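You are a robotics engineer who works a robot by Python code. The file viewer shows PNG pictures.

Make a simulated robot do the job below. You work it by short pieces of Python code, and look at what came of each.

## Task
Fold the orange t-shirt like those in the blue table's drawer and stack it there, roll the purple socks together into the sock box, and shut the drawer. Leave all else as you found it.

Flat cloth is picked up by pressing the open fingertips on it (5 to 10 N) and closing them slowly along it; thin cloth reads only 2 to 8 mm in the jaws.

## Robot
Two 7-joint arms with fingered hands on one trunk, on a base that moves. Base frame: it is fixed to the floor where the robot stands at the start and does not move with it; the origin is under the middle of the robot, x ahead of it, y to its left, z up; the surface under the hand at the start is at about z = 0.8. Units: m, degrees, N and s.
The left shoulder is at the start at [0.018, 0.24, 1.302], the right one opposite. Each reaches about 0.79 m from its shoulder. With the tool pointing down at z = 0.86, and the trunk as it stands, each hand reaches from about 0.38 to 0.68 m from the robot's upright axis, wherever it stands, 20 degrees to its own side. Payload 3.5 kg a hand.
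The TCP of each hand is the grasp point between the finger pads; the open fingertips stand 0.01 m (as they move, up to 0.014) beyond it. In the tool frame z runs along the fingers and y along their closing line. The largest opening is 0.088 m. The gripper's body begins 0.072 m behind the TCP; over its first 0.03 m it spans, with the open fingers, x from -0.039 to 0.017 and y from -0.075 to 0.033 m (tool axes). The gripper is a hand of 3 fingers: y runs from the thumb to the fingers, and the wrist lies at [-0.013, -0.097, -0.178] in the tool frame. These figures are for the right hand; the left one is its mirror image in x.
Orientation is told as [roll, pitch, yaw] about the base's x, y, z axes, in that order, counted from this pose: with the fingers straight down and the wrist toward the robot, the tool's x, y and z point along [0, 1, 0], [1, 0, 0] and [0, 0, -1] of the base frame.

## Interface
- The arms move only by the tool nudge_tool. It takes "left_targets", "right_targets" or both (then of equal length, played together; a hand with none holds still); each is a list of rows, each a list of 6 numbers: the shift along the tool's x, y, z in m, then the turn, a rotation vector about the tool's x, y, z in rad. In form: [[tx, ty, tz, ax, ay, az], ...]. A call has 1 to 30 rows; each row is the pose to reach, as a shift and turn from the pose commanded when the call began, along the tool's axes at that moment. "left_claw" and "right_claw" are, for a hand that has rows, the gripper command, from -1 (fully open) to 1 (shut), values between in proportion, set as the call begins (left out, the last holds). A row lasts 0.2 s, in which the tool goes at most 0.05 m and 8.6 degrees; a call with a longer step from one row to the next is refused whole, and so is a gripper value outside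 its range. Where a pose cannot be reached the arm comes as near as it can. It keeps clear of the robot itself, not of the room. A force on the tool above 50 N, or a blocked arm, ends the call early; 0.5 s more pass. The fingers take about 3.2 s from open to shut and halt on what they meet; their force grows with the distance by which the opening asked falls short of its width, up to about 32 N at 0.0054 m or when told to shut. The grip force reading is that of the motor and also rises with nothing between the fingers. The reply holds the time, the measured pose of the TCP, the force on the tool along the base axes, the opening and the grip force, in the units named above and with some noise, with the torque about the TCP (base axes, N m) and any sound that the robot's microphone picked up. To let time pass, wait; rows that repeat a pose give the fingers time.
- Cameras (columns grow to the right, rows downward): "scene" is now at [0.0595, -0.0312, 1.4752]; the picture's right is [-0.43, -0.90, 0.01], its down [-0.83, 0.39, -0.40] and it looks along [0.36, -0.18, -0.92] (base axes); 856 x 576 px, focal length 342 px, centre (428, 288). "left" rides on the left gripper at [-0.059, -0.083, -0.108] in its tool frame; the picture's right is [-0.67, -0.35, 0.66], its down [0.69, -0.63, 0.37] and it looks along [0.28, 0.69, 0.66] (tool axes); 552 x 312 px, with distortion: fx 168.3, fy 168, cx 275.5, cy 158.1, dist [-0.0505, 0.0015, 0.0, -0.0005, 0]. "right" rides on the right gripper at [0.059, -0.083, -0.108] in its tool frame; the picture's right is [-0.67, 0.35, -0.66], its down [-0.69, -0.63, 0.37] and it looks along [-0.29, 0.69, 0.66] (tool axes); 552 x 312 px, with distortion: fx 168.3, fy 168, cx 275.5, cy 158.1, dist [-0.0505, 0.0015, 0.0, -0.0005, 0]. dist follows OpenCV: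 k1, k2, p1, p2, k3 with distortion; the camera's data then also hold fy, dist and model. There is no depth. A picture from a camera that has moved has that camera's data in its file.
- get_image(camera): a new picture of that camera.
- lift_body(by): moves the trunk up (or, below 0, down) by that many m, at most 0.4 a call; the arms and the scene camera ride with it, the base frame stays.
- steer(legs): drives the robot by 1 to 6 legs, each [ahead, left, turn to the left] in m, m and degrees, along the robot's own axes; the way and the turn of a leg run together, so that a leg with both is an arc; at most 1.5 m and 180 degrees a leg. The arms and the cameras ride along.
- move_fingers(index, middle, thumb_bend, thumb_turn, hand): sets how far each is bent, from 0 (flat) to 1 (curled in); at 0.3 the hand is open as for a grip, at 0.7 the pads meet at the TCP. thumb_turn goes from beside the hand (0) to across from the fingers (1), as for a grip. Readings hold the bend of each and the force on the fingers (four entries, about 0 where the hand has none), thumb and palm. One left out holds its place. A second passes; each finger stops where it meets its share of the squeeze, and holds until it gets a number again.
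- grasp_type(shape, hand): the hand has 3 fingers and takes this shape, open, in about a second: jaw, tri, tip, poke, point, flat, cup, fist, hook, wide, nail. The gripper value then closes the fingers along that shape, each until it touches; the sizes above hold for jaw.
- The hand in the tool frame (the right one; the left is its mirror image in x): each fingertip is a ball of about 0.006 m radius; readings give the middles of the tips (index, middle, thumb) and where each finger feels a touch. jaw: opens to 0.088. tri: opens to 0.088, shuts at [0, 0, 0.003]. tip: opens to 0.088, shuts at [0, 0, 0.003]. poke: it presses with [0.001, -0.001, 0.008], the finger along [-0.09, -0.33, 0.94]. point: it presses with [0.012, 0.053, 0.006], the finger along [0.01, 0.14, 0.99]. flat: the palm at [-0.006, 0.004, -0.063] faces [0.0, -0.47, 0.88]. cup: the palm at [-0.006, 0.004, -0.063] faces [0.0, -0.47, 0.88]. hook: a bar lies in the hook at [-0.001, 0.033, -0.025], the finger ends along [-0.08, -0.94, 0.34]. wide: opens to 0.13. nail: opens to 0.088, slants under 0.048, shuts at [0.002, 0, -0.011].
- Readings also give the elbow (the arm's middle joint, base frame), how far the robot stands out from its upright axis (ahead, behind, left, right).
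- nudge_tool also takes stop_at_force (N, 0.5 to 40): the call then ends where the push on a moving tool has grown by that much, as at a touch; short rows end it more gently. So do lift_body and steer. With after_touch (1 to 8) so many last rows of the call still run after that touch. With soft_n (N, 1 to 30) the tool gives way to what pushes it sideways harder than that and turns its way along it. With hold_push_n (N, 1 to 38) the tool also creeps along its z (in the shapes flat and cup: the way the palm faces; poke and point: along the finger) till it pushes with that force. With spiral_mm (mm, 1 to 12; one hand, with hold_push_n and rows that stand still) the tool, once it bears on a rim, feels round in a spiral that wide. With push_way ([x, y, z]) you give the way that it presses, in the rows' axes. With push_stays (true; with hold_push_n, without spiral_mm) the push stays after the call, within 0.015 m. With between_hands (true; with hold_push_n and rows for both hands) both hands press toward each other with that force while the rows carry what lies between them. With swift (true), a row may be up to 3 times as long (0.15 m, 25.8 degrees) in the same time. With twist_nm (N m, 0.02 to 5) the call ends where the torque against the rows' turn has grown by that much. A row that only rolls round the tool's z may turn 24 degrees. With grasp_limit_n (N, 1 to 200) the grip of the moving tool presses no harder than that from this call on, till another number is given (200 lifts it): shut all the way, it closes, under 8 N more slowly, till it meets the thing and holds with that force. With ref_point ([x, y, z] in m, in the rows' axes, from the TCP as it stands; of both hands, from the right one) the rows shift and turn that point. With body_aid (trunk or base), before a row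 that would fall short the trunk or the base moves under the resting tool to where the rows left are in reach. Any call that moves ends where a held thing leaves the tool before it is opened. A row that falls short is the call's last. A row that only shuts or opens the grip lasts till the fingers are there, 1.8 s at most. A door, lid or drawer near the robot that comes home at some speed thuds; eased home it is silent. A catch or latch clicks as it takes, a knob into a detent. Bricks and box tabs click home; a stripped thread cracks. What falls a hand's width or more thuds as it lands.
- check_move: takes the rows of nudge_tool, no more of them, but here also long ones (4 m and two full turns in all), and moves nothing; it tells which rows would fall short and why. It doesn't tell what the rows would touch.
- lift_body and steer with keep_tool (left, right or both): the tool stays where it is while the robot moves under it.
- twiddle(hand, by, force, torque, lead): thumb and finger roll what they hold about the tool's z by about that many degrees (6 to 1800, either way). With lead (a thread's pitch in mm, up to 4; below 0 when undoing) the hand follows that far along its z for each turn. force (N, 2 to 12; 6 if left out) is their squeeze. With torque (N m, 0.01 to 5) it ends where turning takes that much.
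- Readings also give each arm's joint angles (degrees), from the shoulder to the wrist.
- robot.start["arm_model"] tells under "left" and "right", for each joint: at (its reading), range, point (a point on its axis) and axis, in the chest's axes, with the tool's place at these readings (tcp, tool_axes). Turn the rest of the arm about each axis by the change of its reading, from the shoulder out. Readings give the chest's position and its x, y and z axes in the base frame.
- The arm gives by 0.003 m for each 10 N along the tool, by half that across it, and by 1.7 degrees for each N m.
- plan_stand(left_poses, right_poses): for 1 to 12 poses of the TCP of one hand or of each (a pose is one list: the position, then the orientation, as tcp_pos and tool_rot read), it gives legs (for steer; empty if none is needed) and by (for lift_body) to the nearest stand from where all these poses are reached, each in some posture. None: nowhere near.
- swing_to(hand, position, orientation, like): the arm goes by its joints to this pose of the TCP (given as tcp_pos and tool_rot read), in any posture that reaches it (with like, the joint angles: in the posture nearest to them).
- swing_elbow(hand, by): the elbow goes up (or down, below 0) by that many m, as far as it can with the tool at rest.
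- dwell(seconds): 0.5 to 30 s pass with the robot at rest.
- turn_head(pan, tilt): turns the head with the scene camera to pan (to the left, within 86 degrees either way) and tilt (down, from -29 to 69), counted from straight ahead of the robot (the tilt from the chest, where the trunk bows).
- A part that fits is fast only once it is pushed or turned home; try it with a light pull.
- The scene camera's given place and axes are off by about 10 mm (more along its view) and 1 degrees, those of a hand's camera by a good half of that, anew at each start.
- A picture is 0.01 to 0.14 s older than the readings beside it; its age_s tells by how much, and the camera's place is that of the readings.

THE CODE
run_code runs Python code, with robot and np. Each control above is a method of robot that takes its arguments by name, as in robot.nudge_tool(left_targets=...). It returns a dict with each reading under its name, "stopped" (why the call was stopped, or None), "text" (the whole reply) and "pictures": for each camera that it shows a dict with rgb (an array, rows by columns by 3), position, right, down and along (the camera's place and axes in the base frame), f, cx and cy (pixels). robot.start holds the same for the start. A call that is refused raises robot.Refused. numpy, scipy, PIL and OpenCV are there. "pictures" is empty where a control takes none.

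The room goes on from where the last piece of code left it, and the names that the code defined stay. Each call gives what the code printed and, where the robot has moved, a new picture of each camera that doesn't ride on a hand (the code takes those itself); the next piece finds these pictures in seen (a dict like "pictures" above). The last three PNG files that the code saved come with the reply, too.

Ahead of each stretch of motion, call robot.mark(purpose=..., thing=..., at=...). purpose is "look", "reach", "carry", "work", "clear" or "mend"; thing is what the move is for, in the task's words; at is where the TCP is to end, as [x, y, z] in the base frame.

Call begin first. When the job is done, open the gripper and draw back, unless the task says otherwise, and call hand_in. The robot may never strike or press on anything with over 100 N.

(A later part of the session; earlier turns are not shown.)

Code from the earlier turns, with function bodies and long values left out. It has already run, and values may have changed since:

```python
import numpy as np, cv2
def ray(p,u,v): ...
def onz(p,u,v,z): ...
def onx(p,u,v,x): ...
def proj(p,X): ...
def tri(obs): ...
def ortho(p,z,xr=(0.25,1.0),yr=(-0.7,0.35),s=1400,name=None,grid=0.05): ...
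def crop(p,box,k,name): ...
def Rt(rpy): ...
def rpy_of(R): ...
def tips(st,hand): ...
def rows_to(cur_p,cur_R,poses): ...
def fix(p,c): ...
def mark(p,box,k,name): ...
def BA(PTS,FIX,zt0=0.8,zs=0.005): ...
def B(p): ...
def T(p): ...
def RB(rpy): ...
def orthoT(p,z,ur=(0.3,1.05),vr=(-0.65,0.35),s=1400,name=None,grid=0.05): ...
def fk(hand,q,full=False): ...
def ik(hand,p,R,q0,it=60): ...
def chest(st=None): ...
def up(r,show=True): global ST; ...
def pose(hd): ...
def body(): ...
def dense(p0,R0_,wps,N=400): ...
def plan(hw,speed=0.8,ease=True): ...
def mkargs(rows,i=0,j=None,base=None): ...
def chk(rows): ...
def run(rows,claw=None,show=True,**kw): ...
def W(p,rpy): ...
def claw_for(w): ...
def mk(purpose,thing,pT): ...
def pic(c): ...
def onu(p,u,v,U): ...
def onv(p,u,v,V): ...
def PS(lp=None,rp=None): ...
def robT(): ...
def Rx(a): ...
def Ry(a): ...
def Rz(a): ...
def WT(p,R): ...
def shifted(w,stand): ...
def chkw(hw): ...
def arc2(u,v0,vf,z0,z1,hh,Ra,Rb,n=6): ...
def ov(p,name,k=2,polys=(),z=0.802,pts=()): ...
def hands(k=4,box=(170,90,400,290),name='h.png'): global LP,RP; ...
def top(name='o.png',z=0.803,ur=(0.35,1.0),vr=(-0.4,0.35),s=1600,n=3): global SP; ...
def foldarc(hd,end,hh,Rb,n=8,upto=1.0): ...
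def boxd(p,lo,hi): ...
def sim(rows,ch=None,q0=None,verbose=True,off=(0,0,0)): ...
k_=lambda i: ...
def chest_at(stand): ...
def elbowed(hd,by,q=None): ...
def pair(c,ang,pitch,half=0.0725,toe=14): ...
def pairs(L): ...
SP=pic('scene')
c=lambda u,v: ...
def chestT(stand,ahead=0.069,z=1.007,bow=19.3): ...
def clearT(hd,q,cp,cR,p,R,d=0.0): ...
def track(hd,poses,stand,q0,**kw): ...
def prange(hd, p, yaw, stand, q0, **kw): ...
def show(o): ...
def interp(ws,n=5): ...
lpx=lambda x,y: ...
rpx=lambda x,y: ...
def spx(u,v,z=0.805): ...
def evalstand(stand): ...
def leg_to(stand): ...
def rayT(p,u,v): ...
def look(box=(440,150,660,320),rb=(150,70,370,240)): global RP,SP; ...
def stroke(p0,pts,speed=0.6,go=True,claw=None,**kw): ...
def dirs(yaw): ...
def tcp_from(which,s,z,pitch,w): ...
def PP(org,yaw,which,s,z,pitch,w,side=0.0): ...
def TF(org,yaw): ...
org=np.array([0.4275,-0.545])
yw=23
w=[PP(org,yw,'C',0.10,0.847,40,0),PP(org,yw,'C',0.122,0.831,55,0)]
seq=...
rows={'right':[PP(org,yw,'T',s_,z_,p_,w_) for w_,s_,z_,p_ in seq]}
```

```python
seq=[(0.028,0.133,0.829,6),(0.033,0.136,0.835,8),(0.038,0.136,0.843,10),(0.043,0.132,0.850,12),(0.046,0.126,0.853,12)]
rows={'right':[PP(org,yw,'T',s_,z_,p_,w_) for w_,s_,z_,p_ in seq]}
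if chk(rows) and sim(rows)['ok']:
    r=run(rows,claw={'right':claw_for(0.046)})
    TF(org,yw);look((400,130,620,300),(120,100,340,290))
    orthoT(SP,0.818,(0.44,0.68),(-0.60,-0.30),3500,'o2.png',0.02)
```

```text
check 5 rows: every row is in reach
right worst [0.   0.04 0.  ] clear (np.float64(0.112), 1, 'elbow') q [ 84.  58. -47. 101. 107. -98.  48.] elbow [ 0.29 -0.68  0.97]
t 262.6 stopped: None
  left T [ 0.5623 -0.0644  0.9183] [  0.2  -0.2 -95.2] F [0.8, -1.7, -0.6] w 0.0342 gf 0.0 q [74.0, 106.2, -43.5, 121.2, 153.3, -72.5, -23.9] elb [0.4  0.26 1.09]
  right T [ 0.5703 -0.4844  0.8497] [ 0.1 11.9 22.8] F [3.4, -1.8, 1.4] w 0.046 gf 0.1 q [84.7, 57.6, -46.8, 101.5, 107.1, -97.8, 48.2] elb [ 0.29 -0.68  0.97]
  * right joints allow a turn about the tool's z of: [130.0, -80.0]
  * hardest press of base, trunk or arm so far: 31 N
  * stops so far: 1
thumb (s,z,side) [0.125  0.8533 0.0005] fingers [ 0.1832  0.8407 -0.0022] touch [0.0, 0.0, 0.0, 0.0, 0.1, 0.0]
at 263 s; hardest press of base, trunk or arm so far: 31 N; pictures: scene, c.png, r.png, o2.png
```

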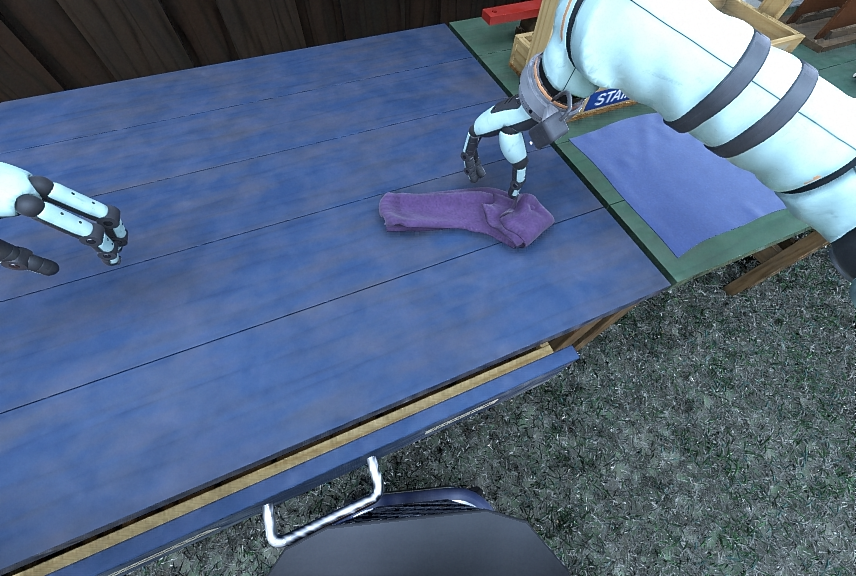

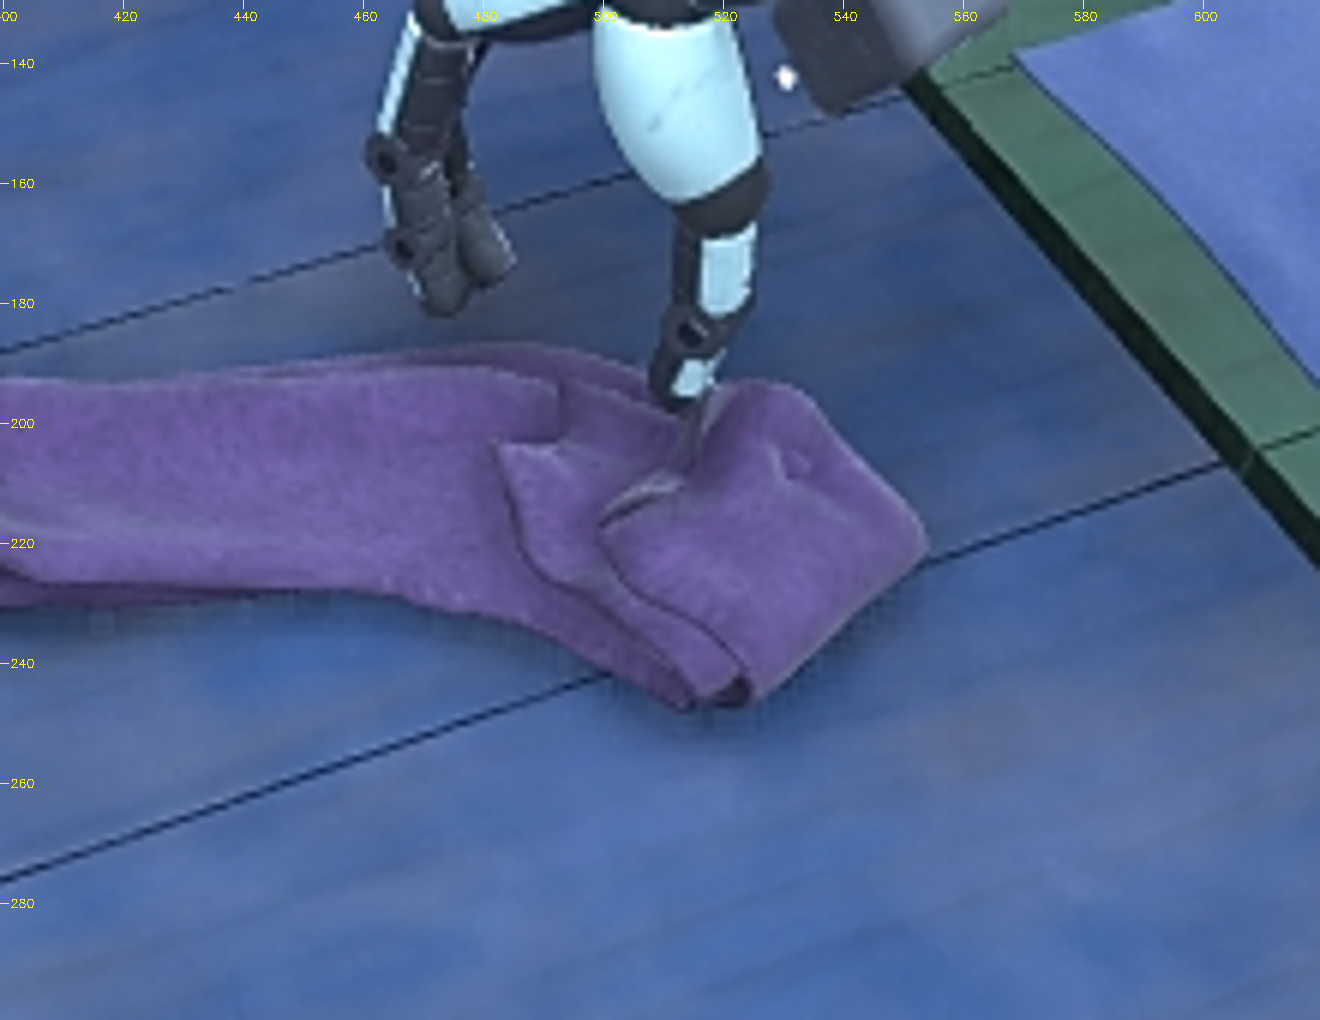

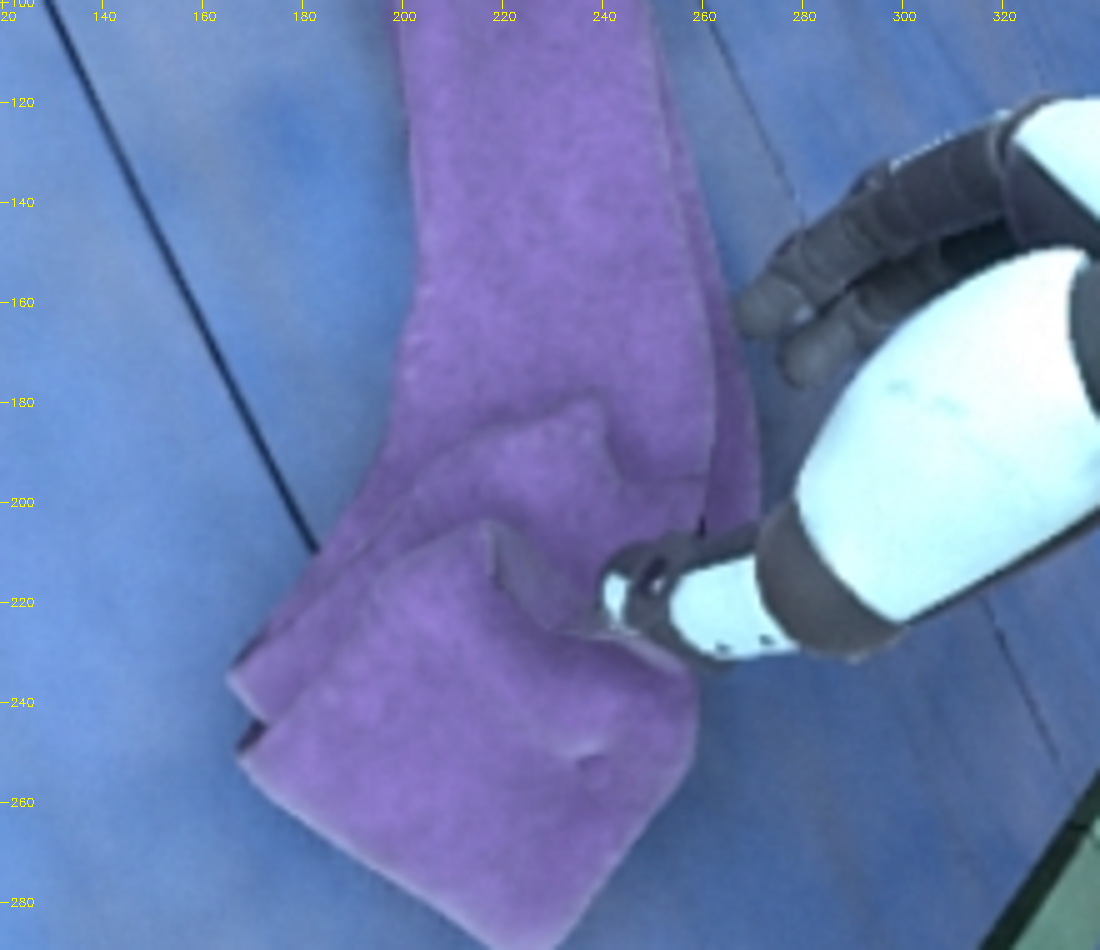

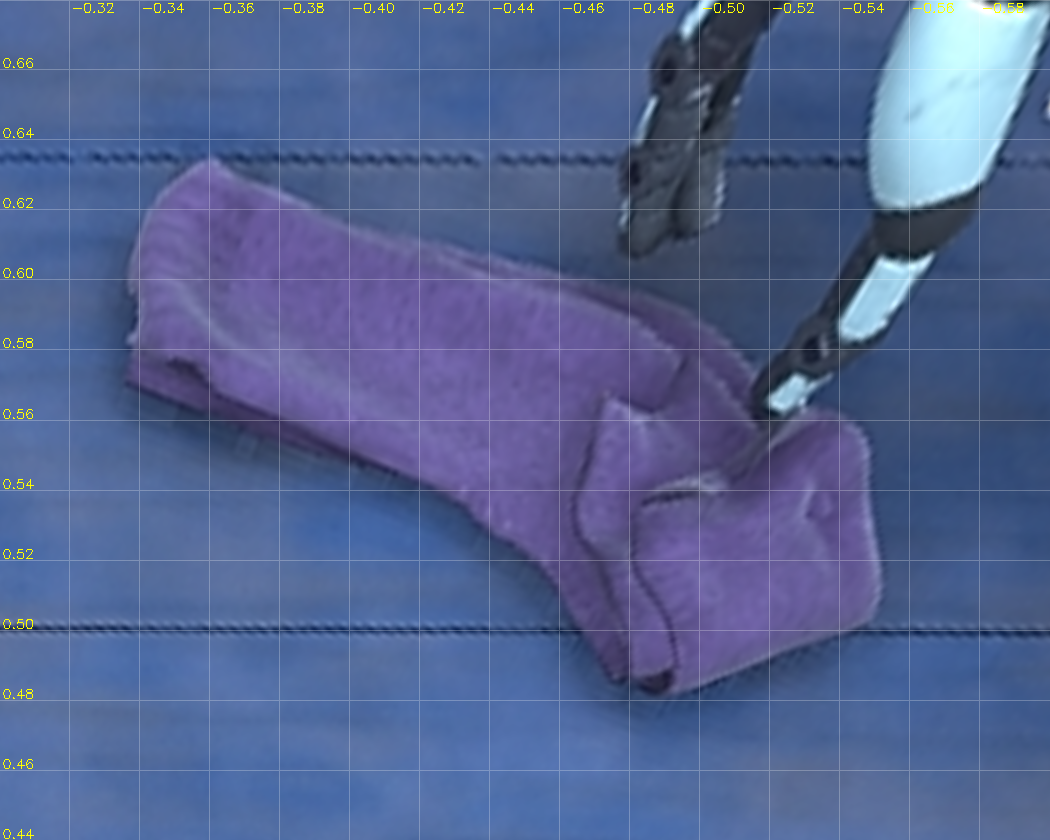

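```python
def sl(X,o=None,y=None):
    o=org if o is None else o;d,l=dirs(yw if y is None else y);return np.round([(X[:2]-o)@d,(X[:2]-o)@l,X[2]],4)
def tr2(nm,a,b):
    X,e=tri([(SP,*a),(RP,*b)]);X=T(X);print(nm,X.round(4),'s,side,z',sl(X),e);return X
tr2('outer near corner',(524.5,245.5),(167,250));tr2('inner near corner',(515,246),(165,235));tr2('inner toe tip',(482,203),(238.5,179));tr2('outer curl',(499.5,216),(217,204))
tr2('dimple',(530,208),(237,250));tr2('curl mid',(513,210),(232,225));tr2('inner notch',(493,203),(245,196))
mark(RP,(120,160,320,312),6,'r.png')
mark(pic('left'),(200,20,400,180),6,'l.png')
```

```text
outer near corner [ 0.488  -0.4937  0.8106] s,side,z [0.0758 0.0235 0.8106] [0.0016, 0.0016]
inner near corner [ 0.4918 -0.4823  0.8107] s,side,z [0.0837 0.0326 0.8107] [0.0011, 0.0011]
inner toe tip [ 0.5623 -0.4689  0.8253] s,side,z [0.1538 0.0174 0.8253] [0.0002, 0.0002]
outer curl [ 0.5342 -0.4796  0.8249] s,side,z [0.1238 0.0185 0.8249] [0.0009, 0.0009]
dimple [ 0.5313 -0.5239  0.8247] s,side,z [ 0.1038 -0.0211  0.8247] [0.0015, 0.0015]
curl mid [ 0.5381 -0.503   0.8226] s,side,z [ 0.1182 -0.0045  0.8226] [0.0009, 0.0009]
inner notch [ 0.5636 -0.4878  0.8167] s,side,z [ 0.1476 -0.0006  0.8167] [0.0008, 0.0008]
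at 263 s; hardest press of base, trunk or arm so far: 31 N; pictures: r.png, l.png
```

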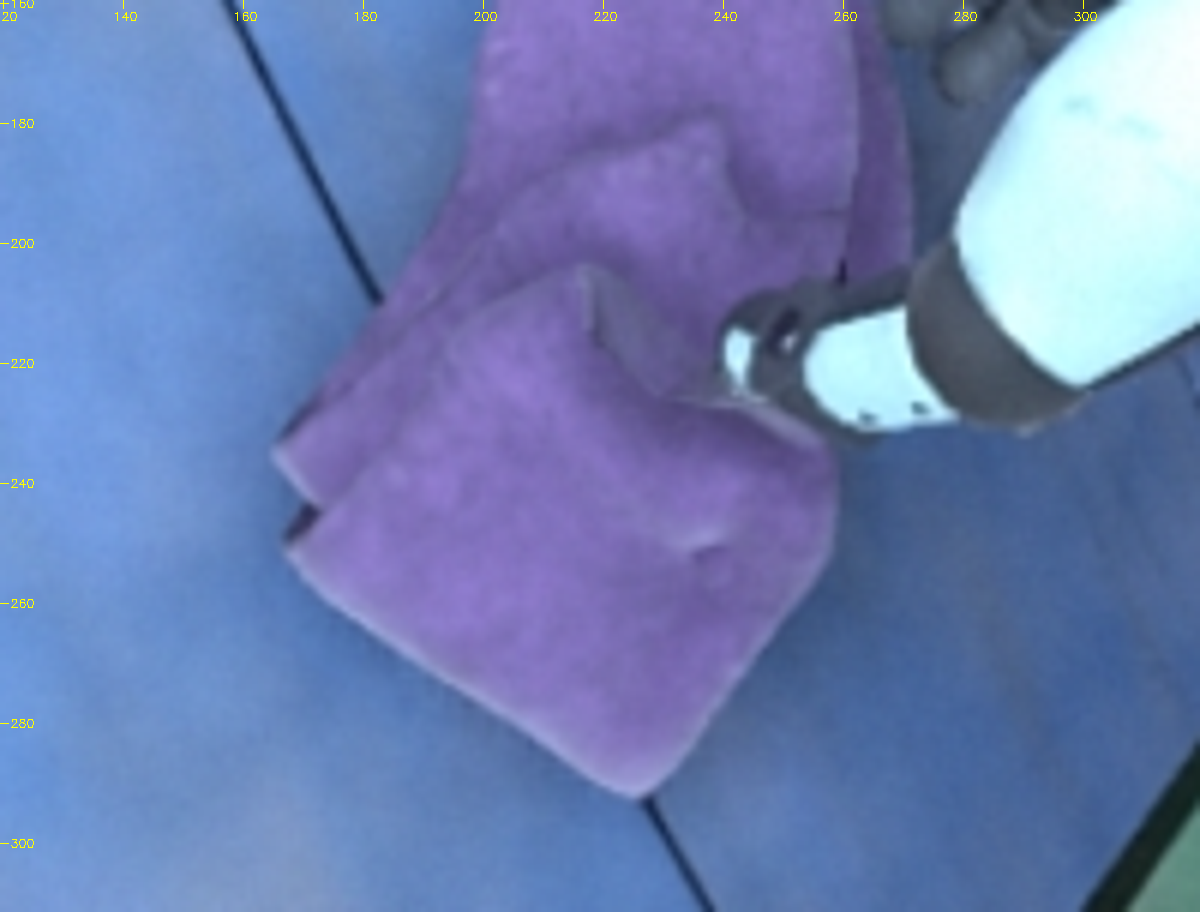

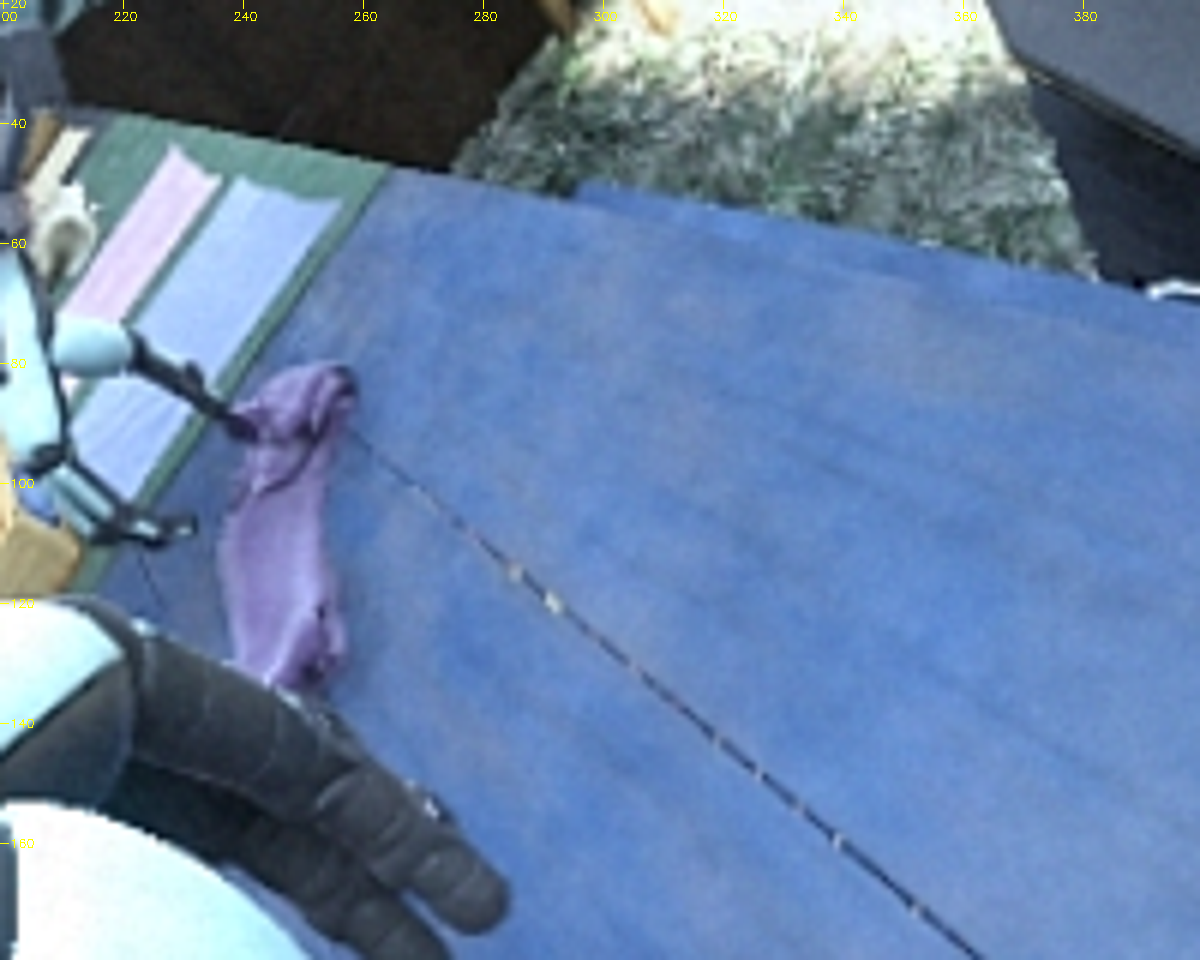

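```python
def TFpose(o,y,Ts,Tz,Fs,Fz,side=0.0):
    L=np.hypot(Fs-Ts,Fz-Tz);p=-np.degrees(np.arctan2(Fz-Tz,Fs-Ts))-np.degrees(0.001/L)
    return PP(o,y,'T',Ts,Tz,p,L-0.012,side),L-0.012,p
seq=[(0.050,0.118,0.854,11),(0.055,0.106,0.854,9),(0.061,0.092,0.853,7),(0.066,0.080,0.850,5),(0.072,0.070,0.844,2),(0.077,0.064,0.836,-1),(0.083,0.061,0.827,-4),(0.085,0.061,0.818,-6),(0.085,0.062,0.8115,-7),(0.085,0.062,0.8085,-7)]
rows={'right':[PP(org,yw,'T',s_,z_,p_,w_,-0.003*min(1,(i+1)/5)) for i,(w_,s_,z_,p_) in enumerate(seq)]}
if chk(rows) and sim(rows)['ok']:
    mk('work','purple socks',T(rows['right'][-1][0]))
    r=run(rows,claw={'right':claw_for(0.085)})
    TF(org,yw);look((420,130,640,300),(130,80,370,270))
```

```text
check 10 rows: every row is in reach
right worst [0.    0.035 8.   ] clear (np.float64(0.089), 9, 'cam') q [ 58.  68. -31. 121.  86. -71.  39.] elbow [ 0.19 -0.72  0.92]
t 264.9 stopped: None
  left T [ 0.5624 -0.0646  0.9183] [  0.2  -0.2 -95.2] F [0.9, -1.7, -0.7] w 0.0342 gf 0.0 q [74.0, 106.1, -43.5, 121.2, 153.2, -72.5, -23.9] elb [0.4  0.26 1.09]
  right T [ 0.5299 -0.5055  0.817 ] [ 0.1 -6.6 22.8] F [0.1, -0.2, 3.8] w 0.0817 gf 0.0 q [59.0, 68.5, -32.1, 120.6, 86.8, -72.0, 39.7] elb [ 0.19 -0.72  0.93]
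  * right joints allow a turn about the tool's z of: [80.0, -110.0]
  * hardest press of base, trunk or arm so far: 31 N
  * stops so far: 1
thumb (s,z,side) [ 0.0615  0.8085 -0.0042] fingers [ 0.1569  0.8191 -0.0054] touch [0.0, 0.0, 0.1, 0.0, 0.1, 0.0]
at 265 s; hardest press of base, trunk or arm so far: 31 N; pictures: scene, c.png, r.png
```

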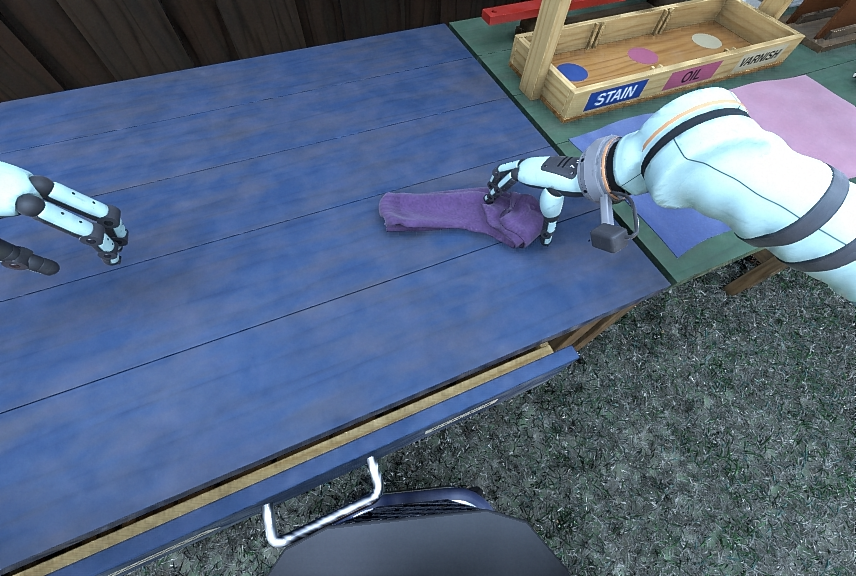

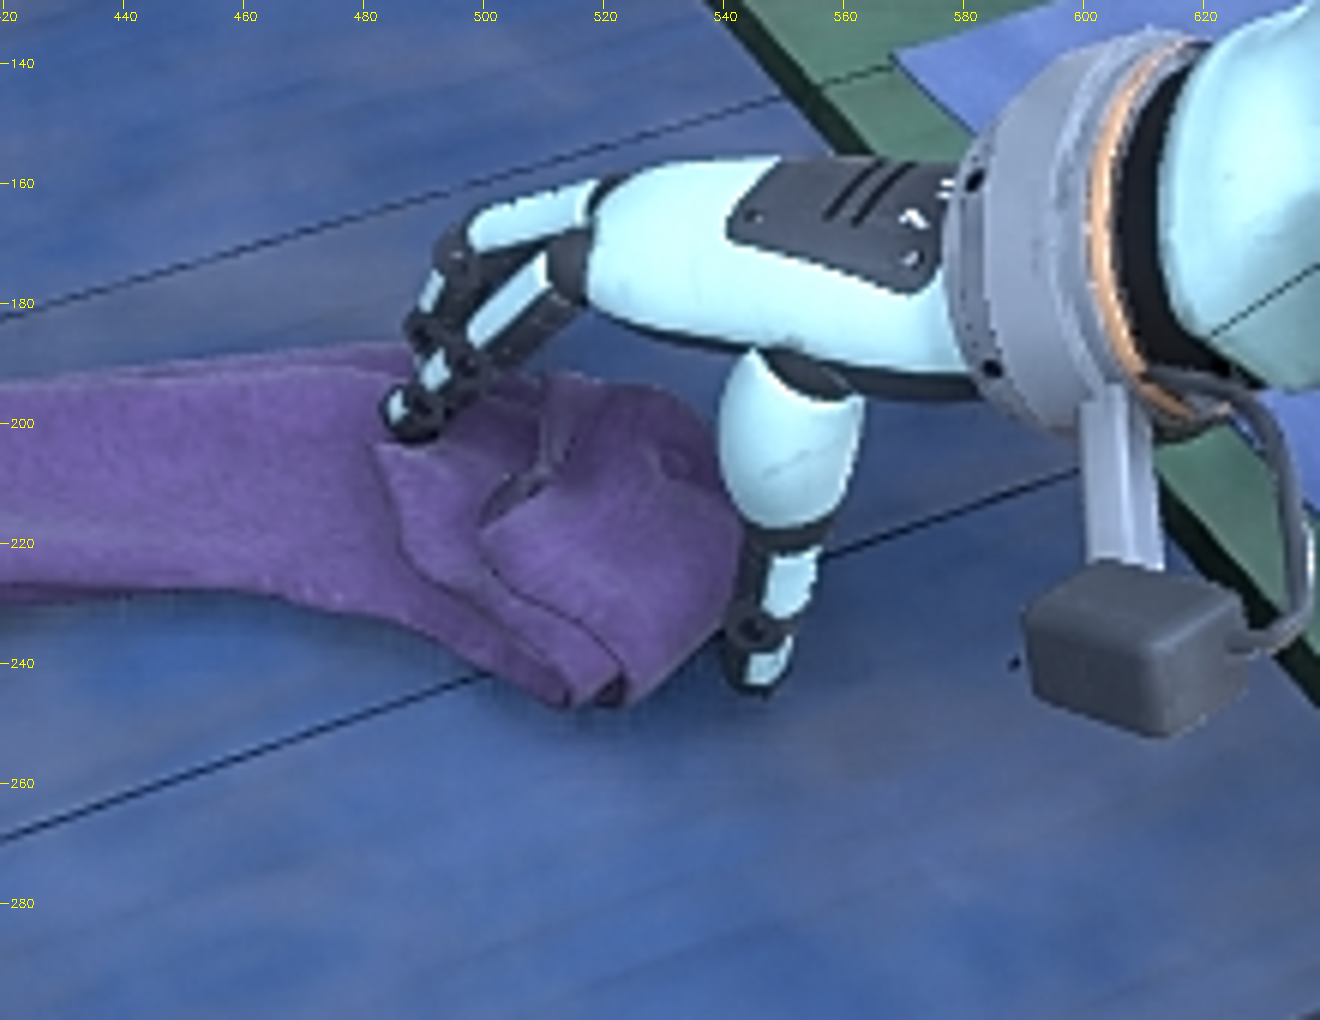

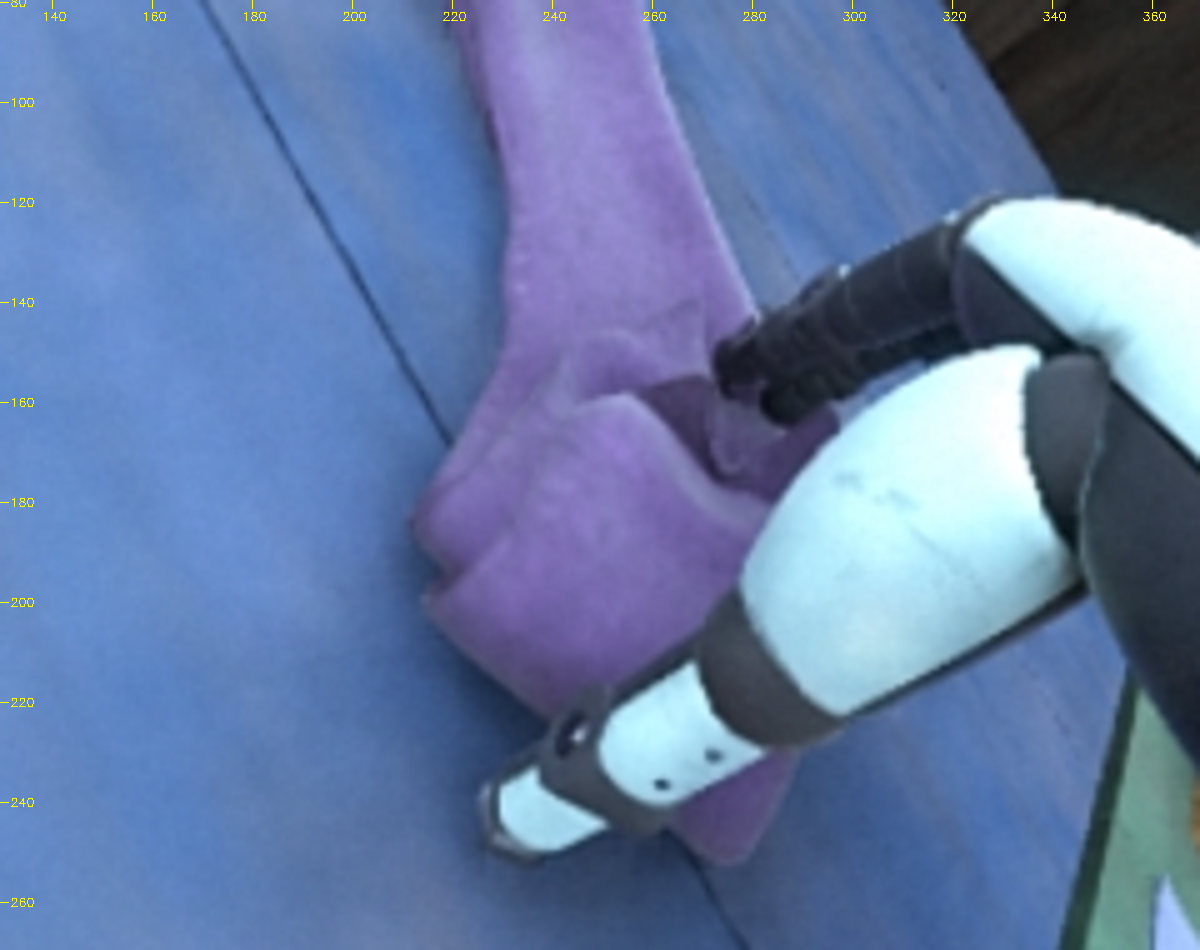

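```python
def closing(o,y,w0,w1,T0,F1,Tz,Fz,side,share=0.0,extra=1):
    """fingers sweep back to F1 first (thumb takes `share` of the closing), then the thumb advances"""
    out=[];w=w0;Ts=T0
    while True:
        wn=max(w1,w-0.0055);L=wn+0.012;dz=min(Fz-Tz,L*0.5);dx=np.sqrt(L*L-dz*dz)
        Ts=max(Ts+share*(w-wn),F1-dx);w=wn
        out.append(TFpose(o,y,Ts,Tz,Ts+dx,Tz+dz,side)[0])
        if w<=w1:break
    return out+[out[-1]]*extra
rows={'right':closing(org,yw,0.082,0.022,0.0615,0.122,0.8082,0.8178,-0.004,share=0.2,extra=0)}
if chk(rows) and sim(rows)['ok']:
    mk('work','purple socks',T(rows['right'][-1][0]))
    r=run(rows,claw={'right':claw_for(0.022)},grasp_limit_n=10)
    TF(org,yw);look((420,130,640,300),(130,80,370,270))
```

```text
check 11 rows: every row is in reach
right worst [0.    0.042 0.   ] clear (np.float64(0.068), 10, 'cam') q [ 46.  69. -24. 125.  76. -57.  33.] elbow [ 0.15 -0.72  0.9 ]
t 267.7 stopped: None
  left T [ 0.5623 -0.0646  0.9184] [  0.2  -0.2 -95.2] F [1.1, -1.6, -0.6] w 0.0342 gf 0.1 q [74.1, 106.1, -43.5, 121.2, 153.3, -72.7, -23.8] elb [0.4  0.26 1.09]
  right T [ 0.5252 -0.5076  0.8161] [ -0.1 -18.2  23.4] F [0.2, 0.0, 2.9] w 0.0141 gf 0.5 q [45.5, 68.5, -22.8, 125.0, 76.4, -57.9, 33.1] elb [ 0.15 -0.72  0.9 ]
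  * right joints allow a turn about the tool's z of: [80.0, -270.0]
  * hardest press of base, trunk or arm so far: 31 N
  * stops so far: 1
thumb (s,z,side) [ 0.093   0.8101 -0.0032] fingers [ 0.117   0.817  -0.0055] touch [0.1, 0.0, 0.0, 0.0, 0.1, 0.1]
at 268 s; hardest press of base, trunk or arm so far: 31 N; pictures: scene, c.png, r.png
```

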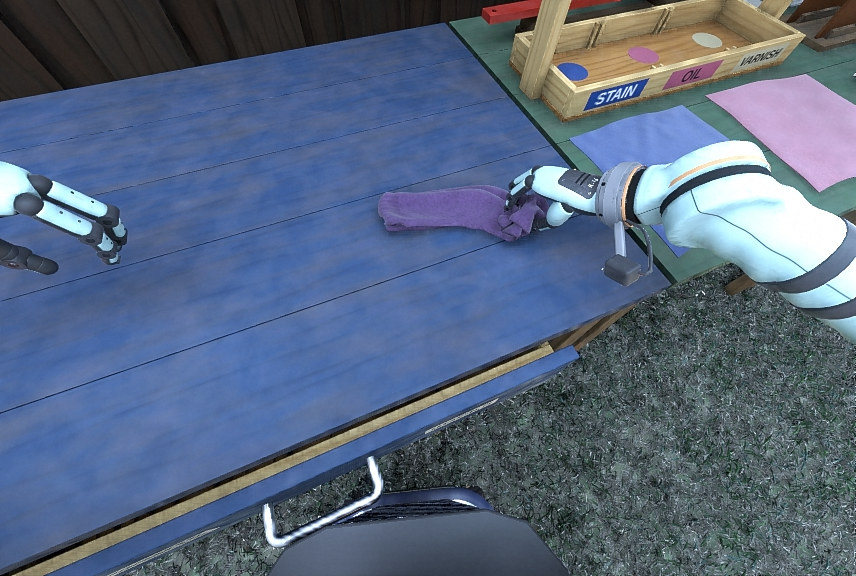

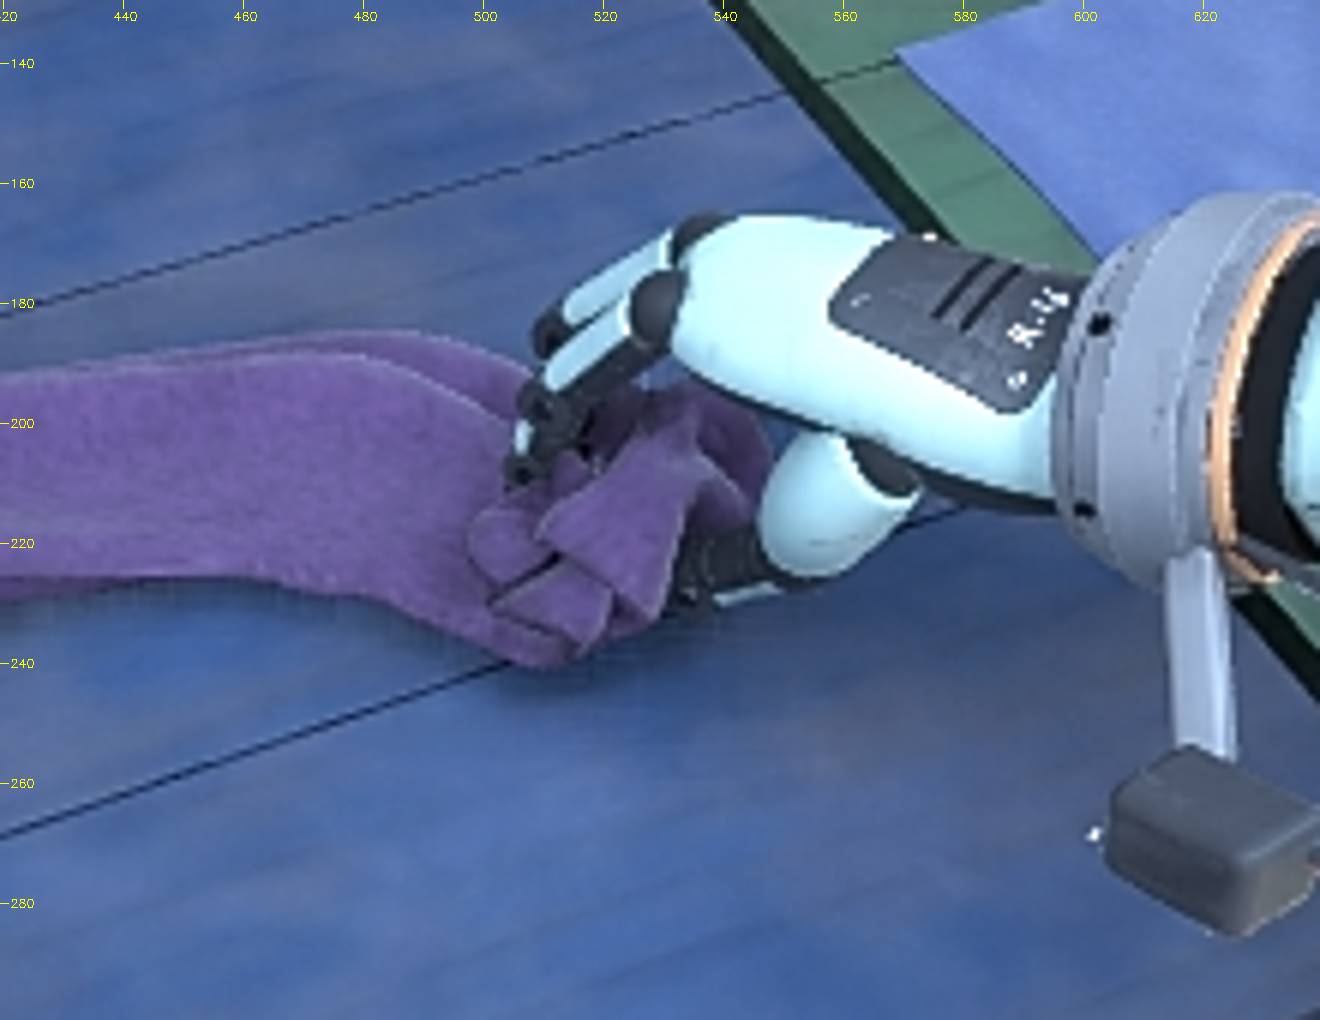

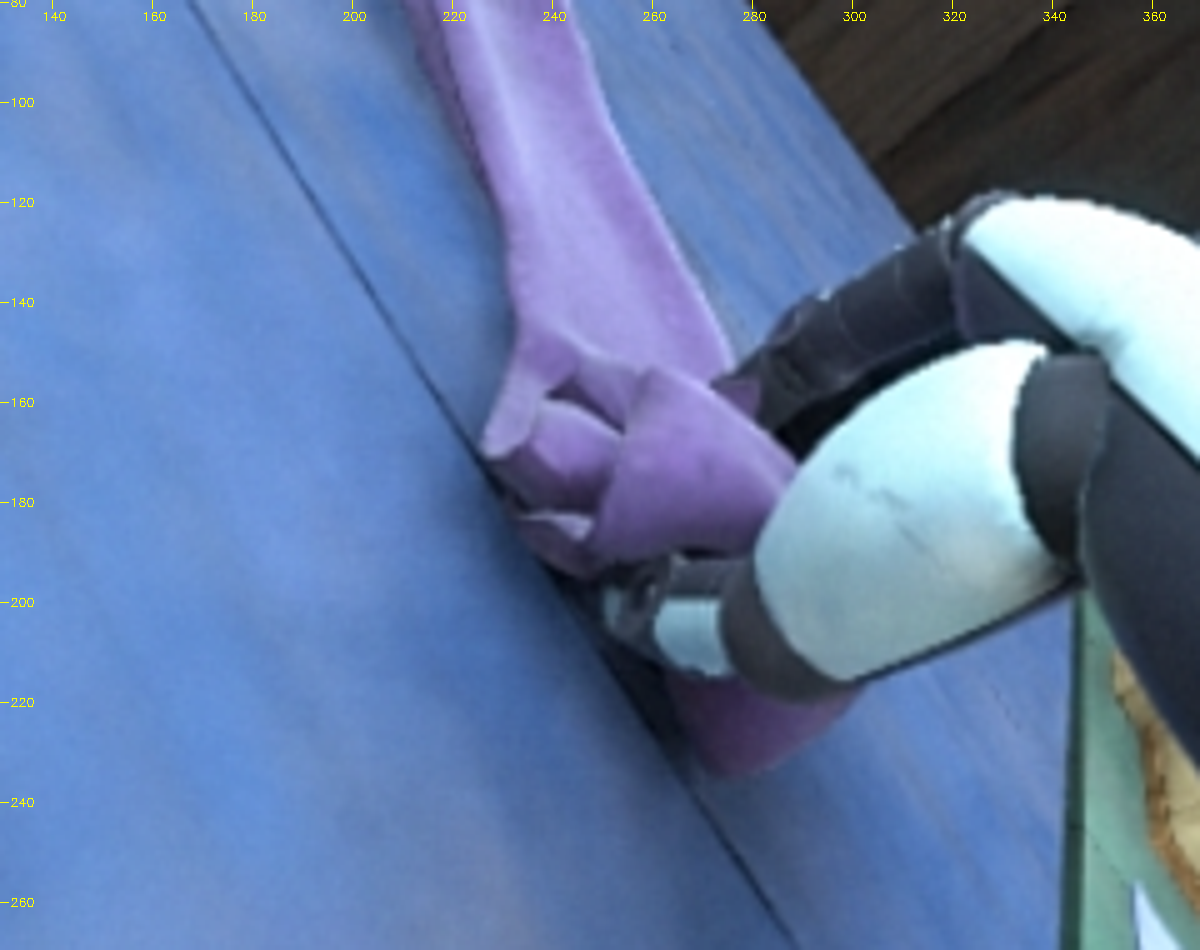

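```python
def PC(p,z,pitch,yaw):
    return PP(np.array(p),yaw,'C',0,z,pitch,0)
d,l=dirs(yw);c0=org+0.110*d-0.004*l
pre=[PC(org+0.107*d-0.004*l,0.8130,-21,23),PC(org+0.109*d-0.004*l,0.8128,-24,23),PC(c0,0.8128,-25,23),PC(c0,0.8128,-25,23)]
w=[PC([0.533,-0.503],0.822,-12,26),PC([0.541,-0.497],0.832,18,37),PC([0.549,-0.490],0.835,45,47),PC([0.554,-0.485],0.832,64,52)]
print(chkw({'right':pre+w}))
s=sim({'right':pre+w})
if s['ok']:
    r=run({'right':pre},claw={'right':1},grasp_limit_n=10);TF(org,yw)
    rows=plan({'right':w},0.75)
    if chk(rows) and sim(rows)['ok']:
        mk('work','purple socks',T(w[-1][0]))
        r=run(rows)
        look((390,120,610,290),(130,80,370,270))
```

```text
every row is in reach
right worst [0.    0.025 2.   ] clear (np.float64(0.053), 2, 'cam') q [ 110.   33.  -84.   67.  145. -140.   40.] elbow [ 0.4  -0.55  1.03]
t 268.9 stopped: None
  left T [ 0.5622 -0.0647  0.9184] [  0.2  -0.1 -95.2] F [1.1, -1.6, -0.7] w 0.0342 gf 0.0 q [74.1, 106.1, -43.5, 121.1, 153.3, -72.7, -23.8] elb [0.4  0.26 1.09]
  right T [ 0.5288 -0.5062  0.8148] [  0.1 -25.1  23. ] F [0.4, 0.3, 3.0] w 0.0092 gf 10.3 q [39.4, 66.0, -19.2, 125.7, 69.8, -50.1, 29.8] elb [ 0.13 -0.72  0.88]
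  * right joints allow a turn about the tool's z of: [90.0, -260.0]
  * hardest press of base, trunk or arm so far: 31 N
  * stops so far: 1
thumb (s,z,side) [ 0.1023  0.8097 -0.0036] fingers [ 0.1184  0.8161 -0.0066] touch [0.1, 0.0, 0.0, 0.0, 0.0, 0.0]
check 16 rows: every row is in reach
right worst [0.    0.007 1.   ] clear (np.float64(0.062), 0, 'cam') q [ 110.   33.  -84.   67.  145. -141.   40.] elbow [ 0.4  -0.55  1.03]
t 272.6 stopped: None
  left T [ 0.5625 -0.0642  0.9183] [  0.2  -0.2 -95.2] F [1.2, -1.2, -1.2] w 0.0342 gf 0.0 q [74.2, 106.3, -43.4, 121.4, 153.4, -72.6, -23.7] elb [0.4  0.26 1.09]
  right T [ 0.5566 -0.4826  0.8335] [ 0.1 64.1 51.9] F [0.9, -1.3, 0.9] w 0.0069 gf 9.8 q [110.7, 33.0, -84.7, 66.4, 146.0, -139.9, 39.5] elb [ 0.39 -0.55  1.03]
  * right joints allow a turn about the tool's z of: [100.0, -20.0]
  * hardest press of base, trunk or arm so far: 31 N
  * stops so far: 1
at 273 s; hardest press of base, trunk or arm so far: 31 N; pictures: scene, c.png, r.png
```

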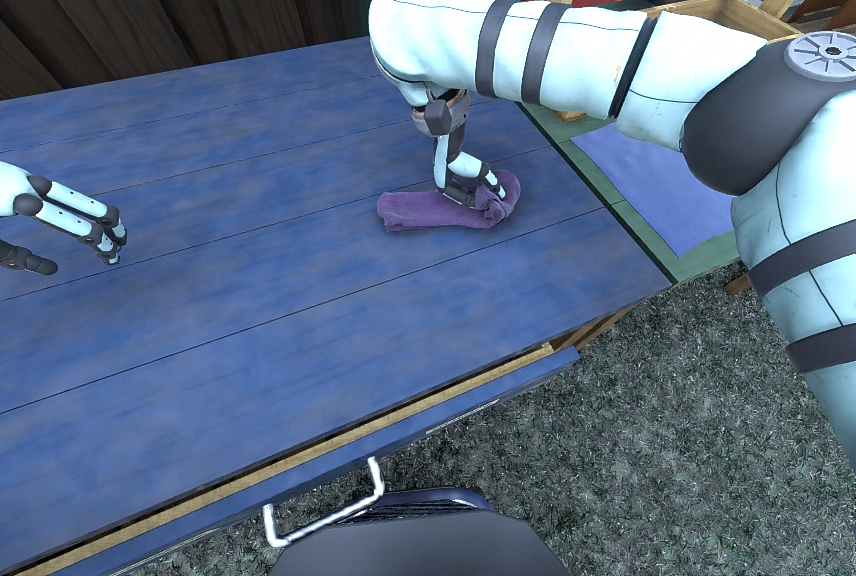

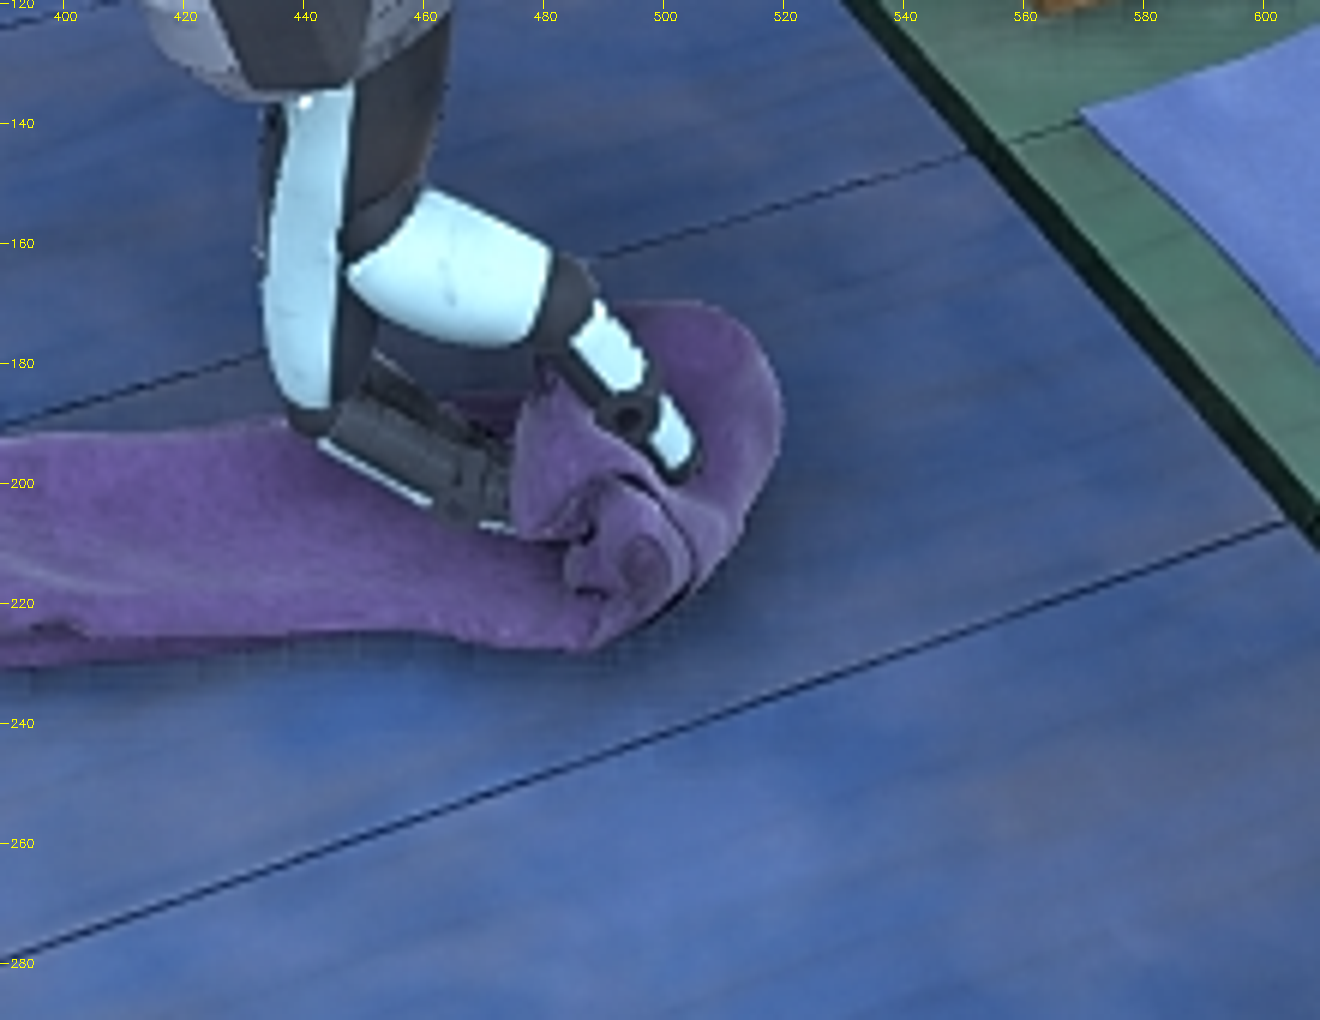

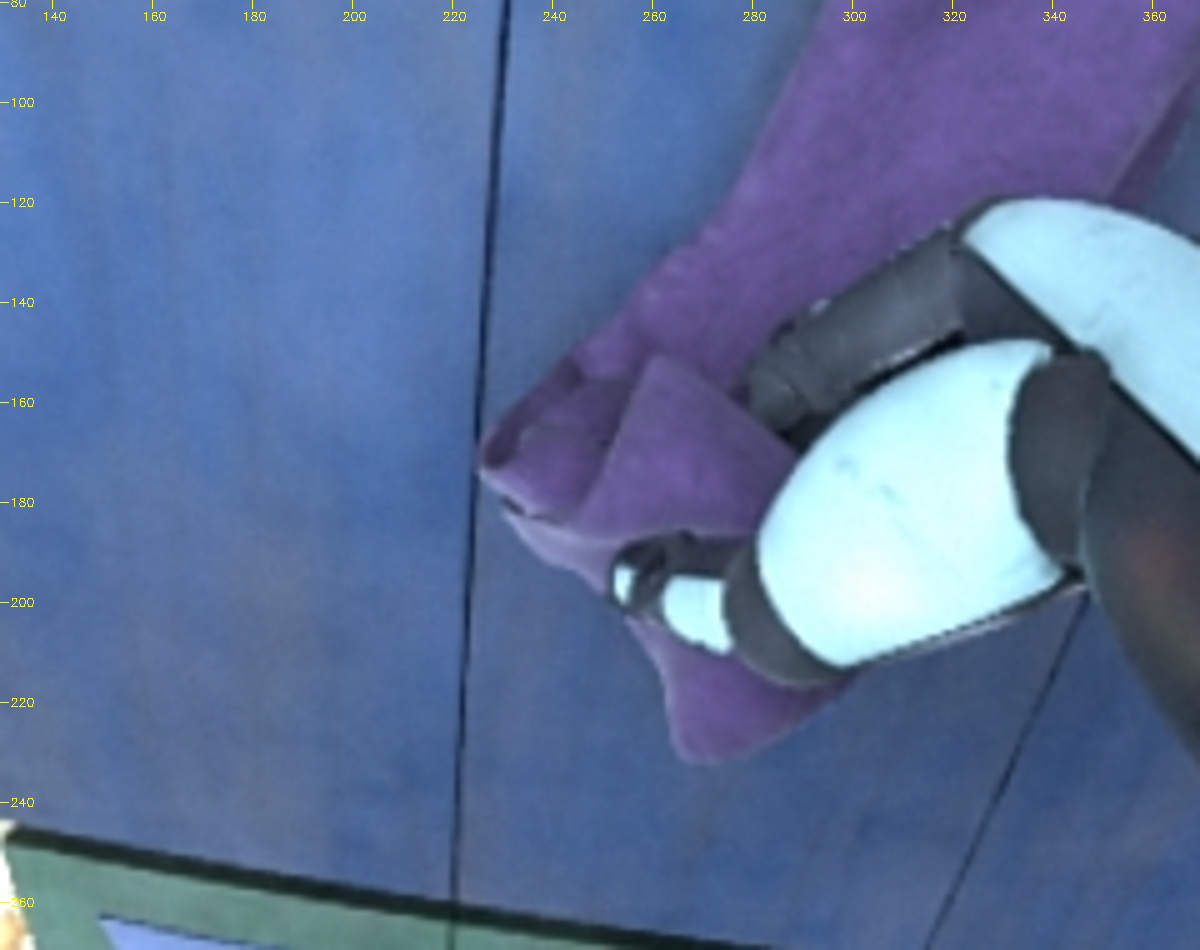

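```python
org=np.array([0.554,-0.485]);yw=52;TF(org,yw)
seq=[(0.012,-0.002,0.8405,58),(0.018,0.001,0.8415,50),(0.023,0.004,0.842,42),(0.029,0.007,0.8415,34),(0.034,0.010,0.8405,27),(0.036,0.013,0.8395,21),(0.036,0.015,0.8385,17)]
rows={'right':[PP(org,yw,'T',s_,z_,p_,w_) for w_,s_,z_,p_ in seq]}
if chk(rows) and sim(rows)['ok']:
    mk('work','purple socks',T(rows['right'][-1][0]))
    r=run(rows,claw={'right':claw_for(0.036)})
    TF(org,yw);look((360,110,580,280),(130,80,370,290))
```

```text
thumb (s,z,side) [-0.0028  0.8407 -0.0007] fingers [ 0.0044  0.8259 -0.0026] touch [0.1, 0.1, 0.0, 0.0, 0.1, 0.0]
check 7 rows: every row is in reach
right worst [0.    0.003 3.   ] clear (np.float64(0.101), 6, 'elbow') q [  87.   49.  -48.   92.  117. -104.   20.] elbow [ 0.33 -0.65  0.96]
t 274.3 stopped: None
  left T [ 0.5624 -0.0644  0.9183] [  0.2  -0.2 -95.2] F [1.6, -1.2, -1.1] w 0.0342 gf 0.0 q [74.1, 106.3, -43.5, 121.3, 153.4, -72.5, -23.9] elb [0.4  0.26 1.09]
  right T [ 0.5776 -0.4546  0.8348] [-0.3 16.7 52. ] F [1.4, -1.1, 1.2] w 0.0349 gf 0.1 q [86.8, 48.4, -47.2, 91.9, 116.7, -104.8, 20.9] elb [ 0.33 -0.65  0.96]
  * right joints allow a turn about the tool's z of: [150.0, -60.0]
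  * hardest press of base, trunk or arm so far: 31 N
  * stops so far: 1
thumb (s,z,side) [0.0145 0.8401 0.0001] fingers [ 0.0602  0.8246 -0.0018] touch [0.0, 0.1, 0.0, 0.1, 0.0, 0.0]
at 274 s; hardest press of base, trunk or arm so far: 31 N; pictures: scene, c.png, r.png
```

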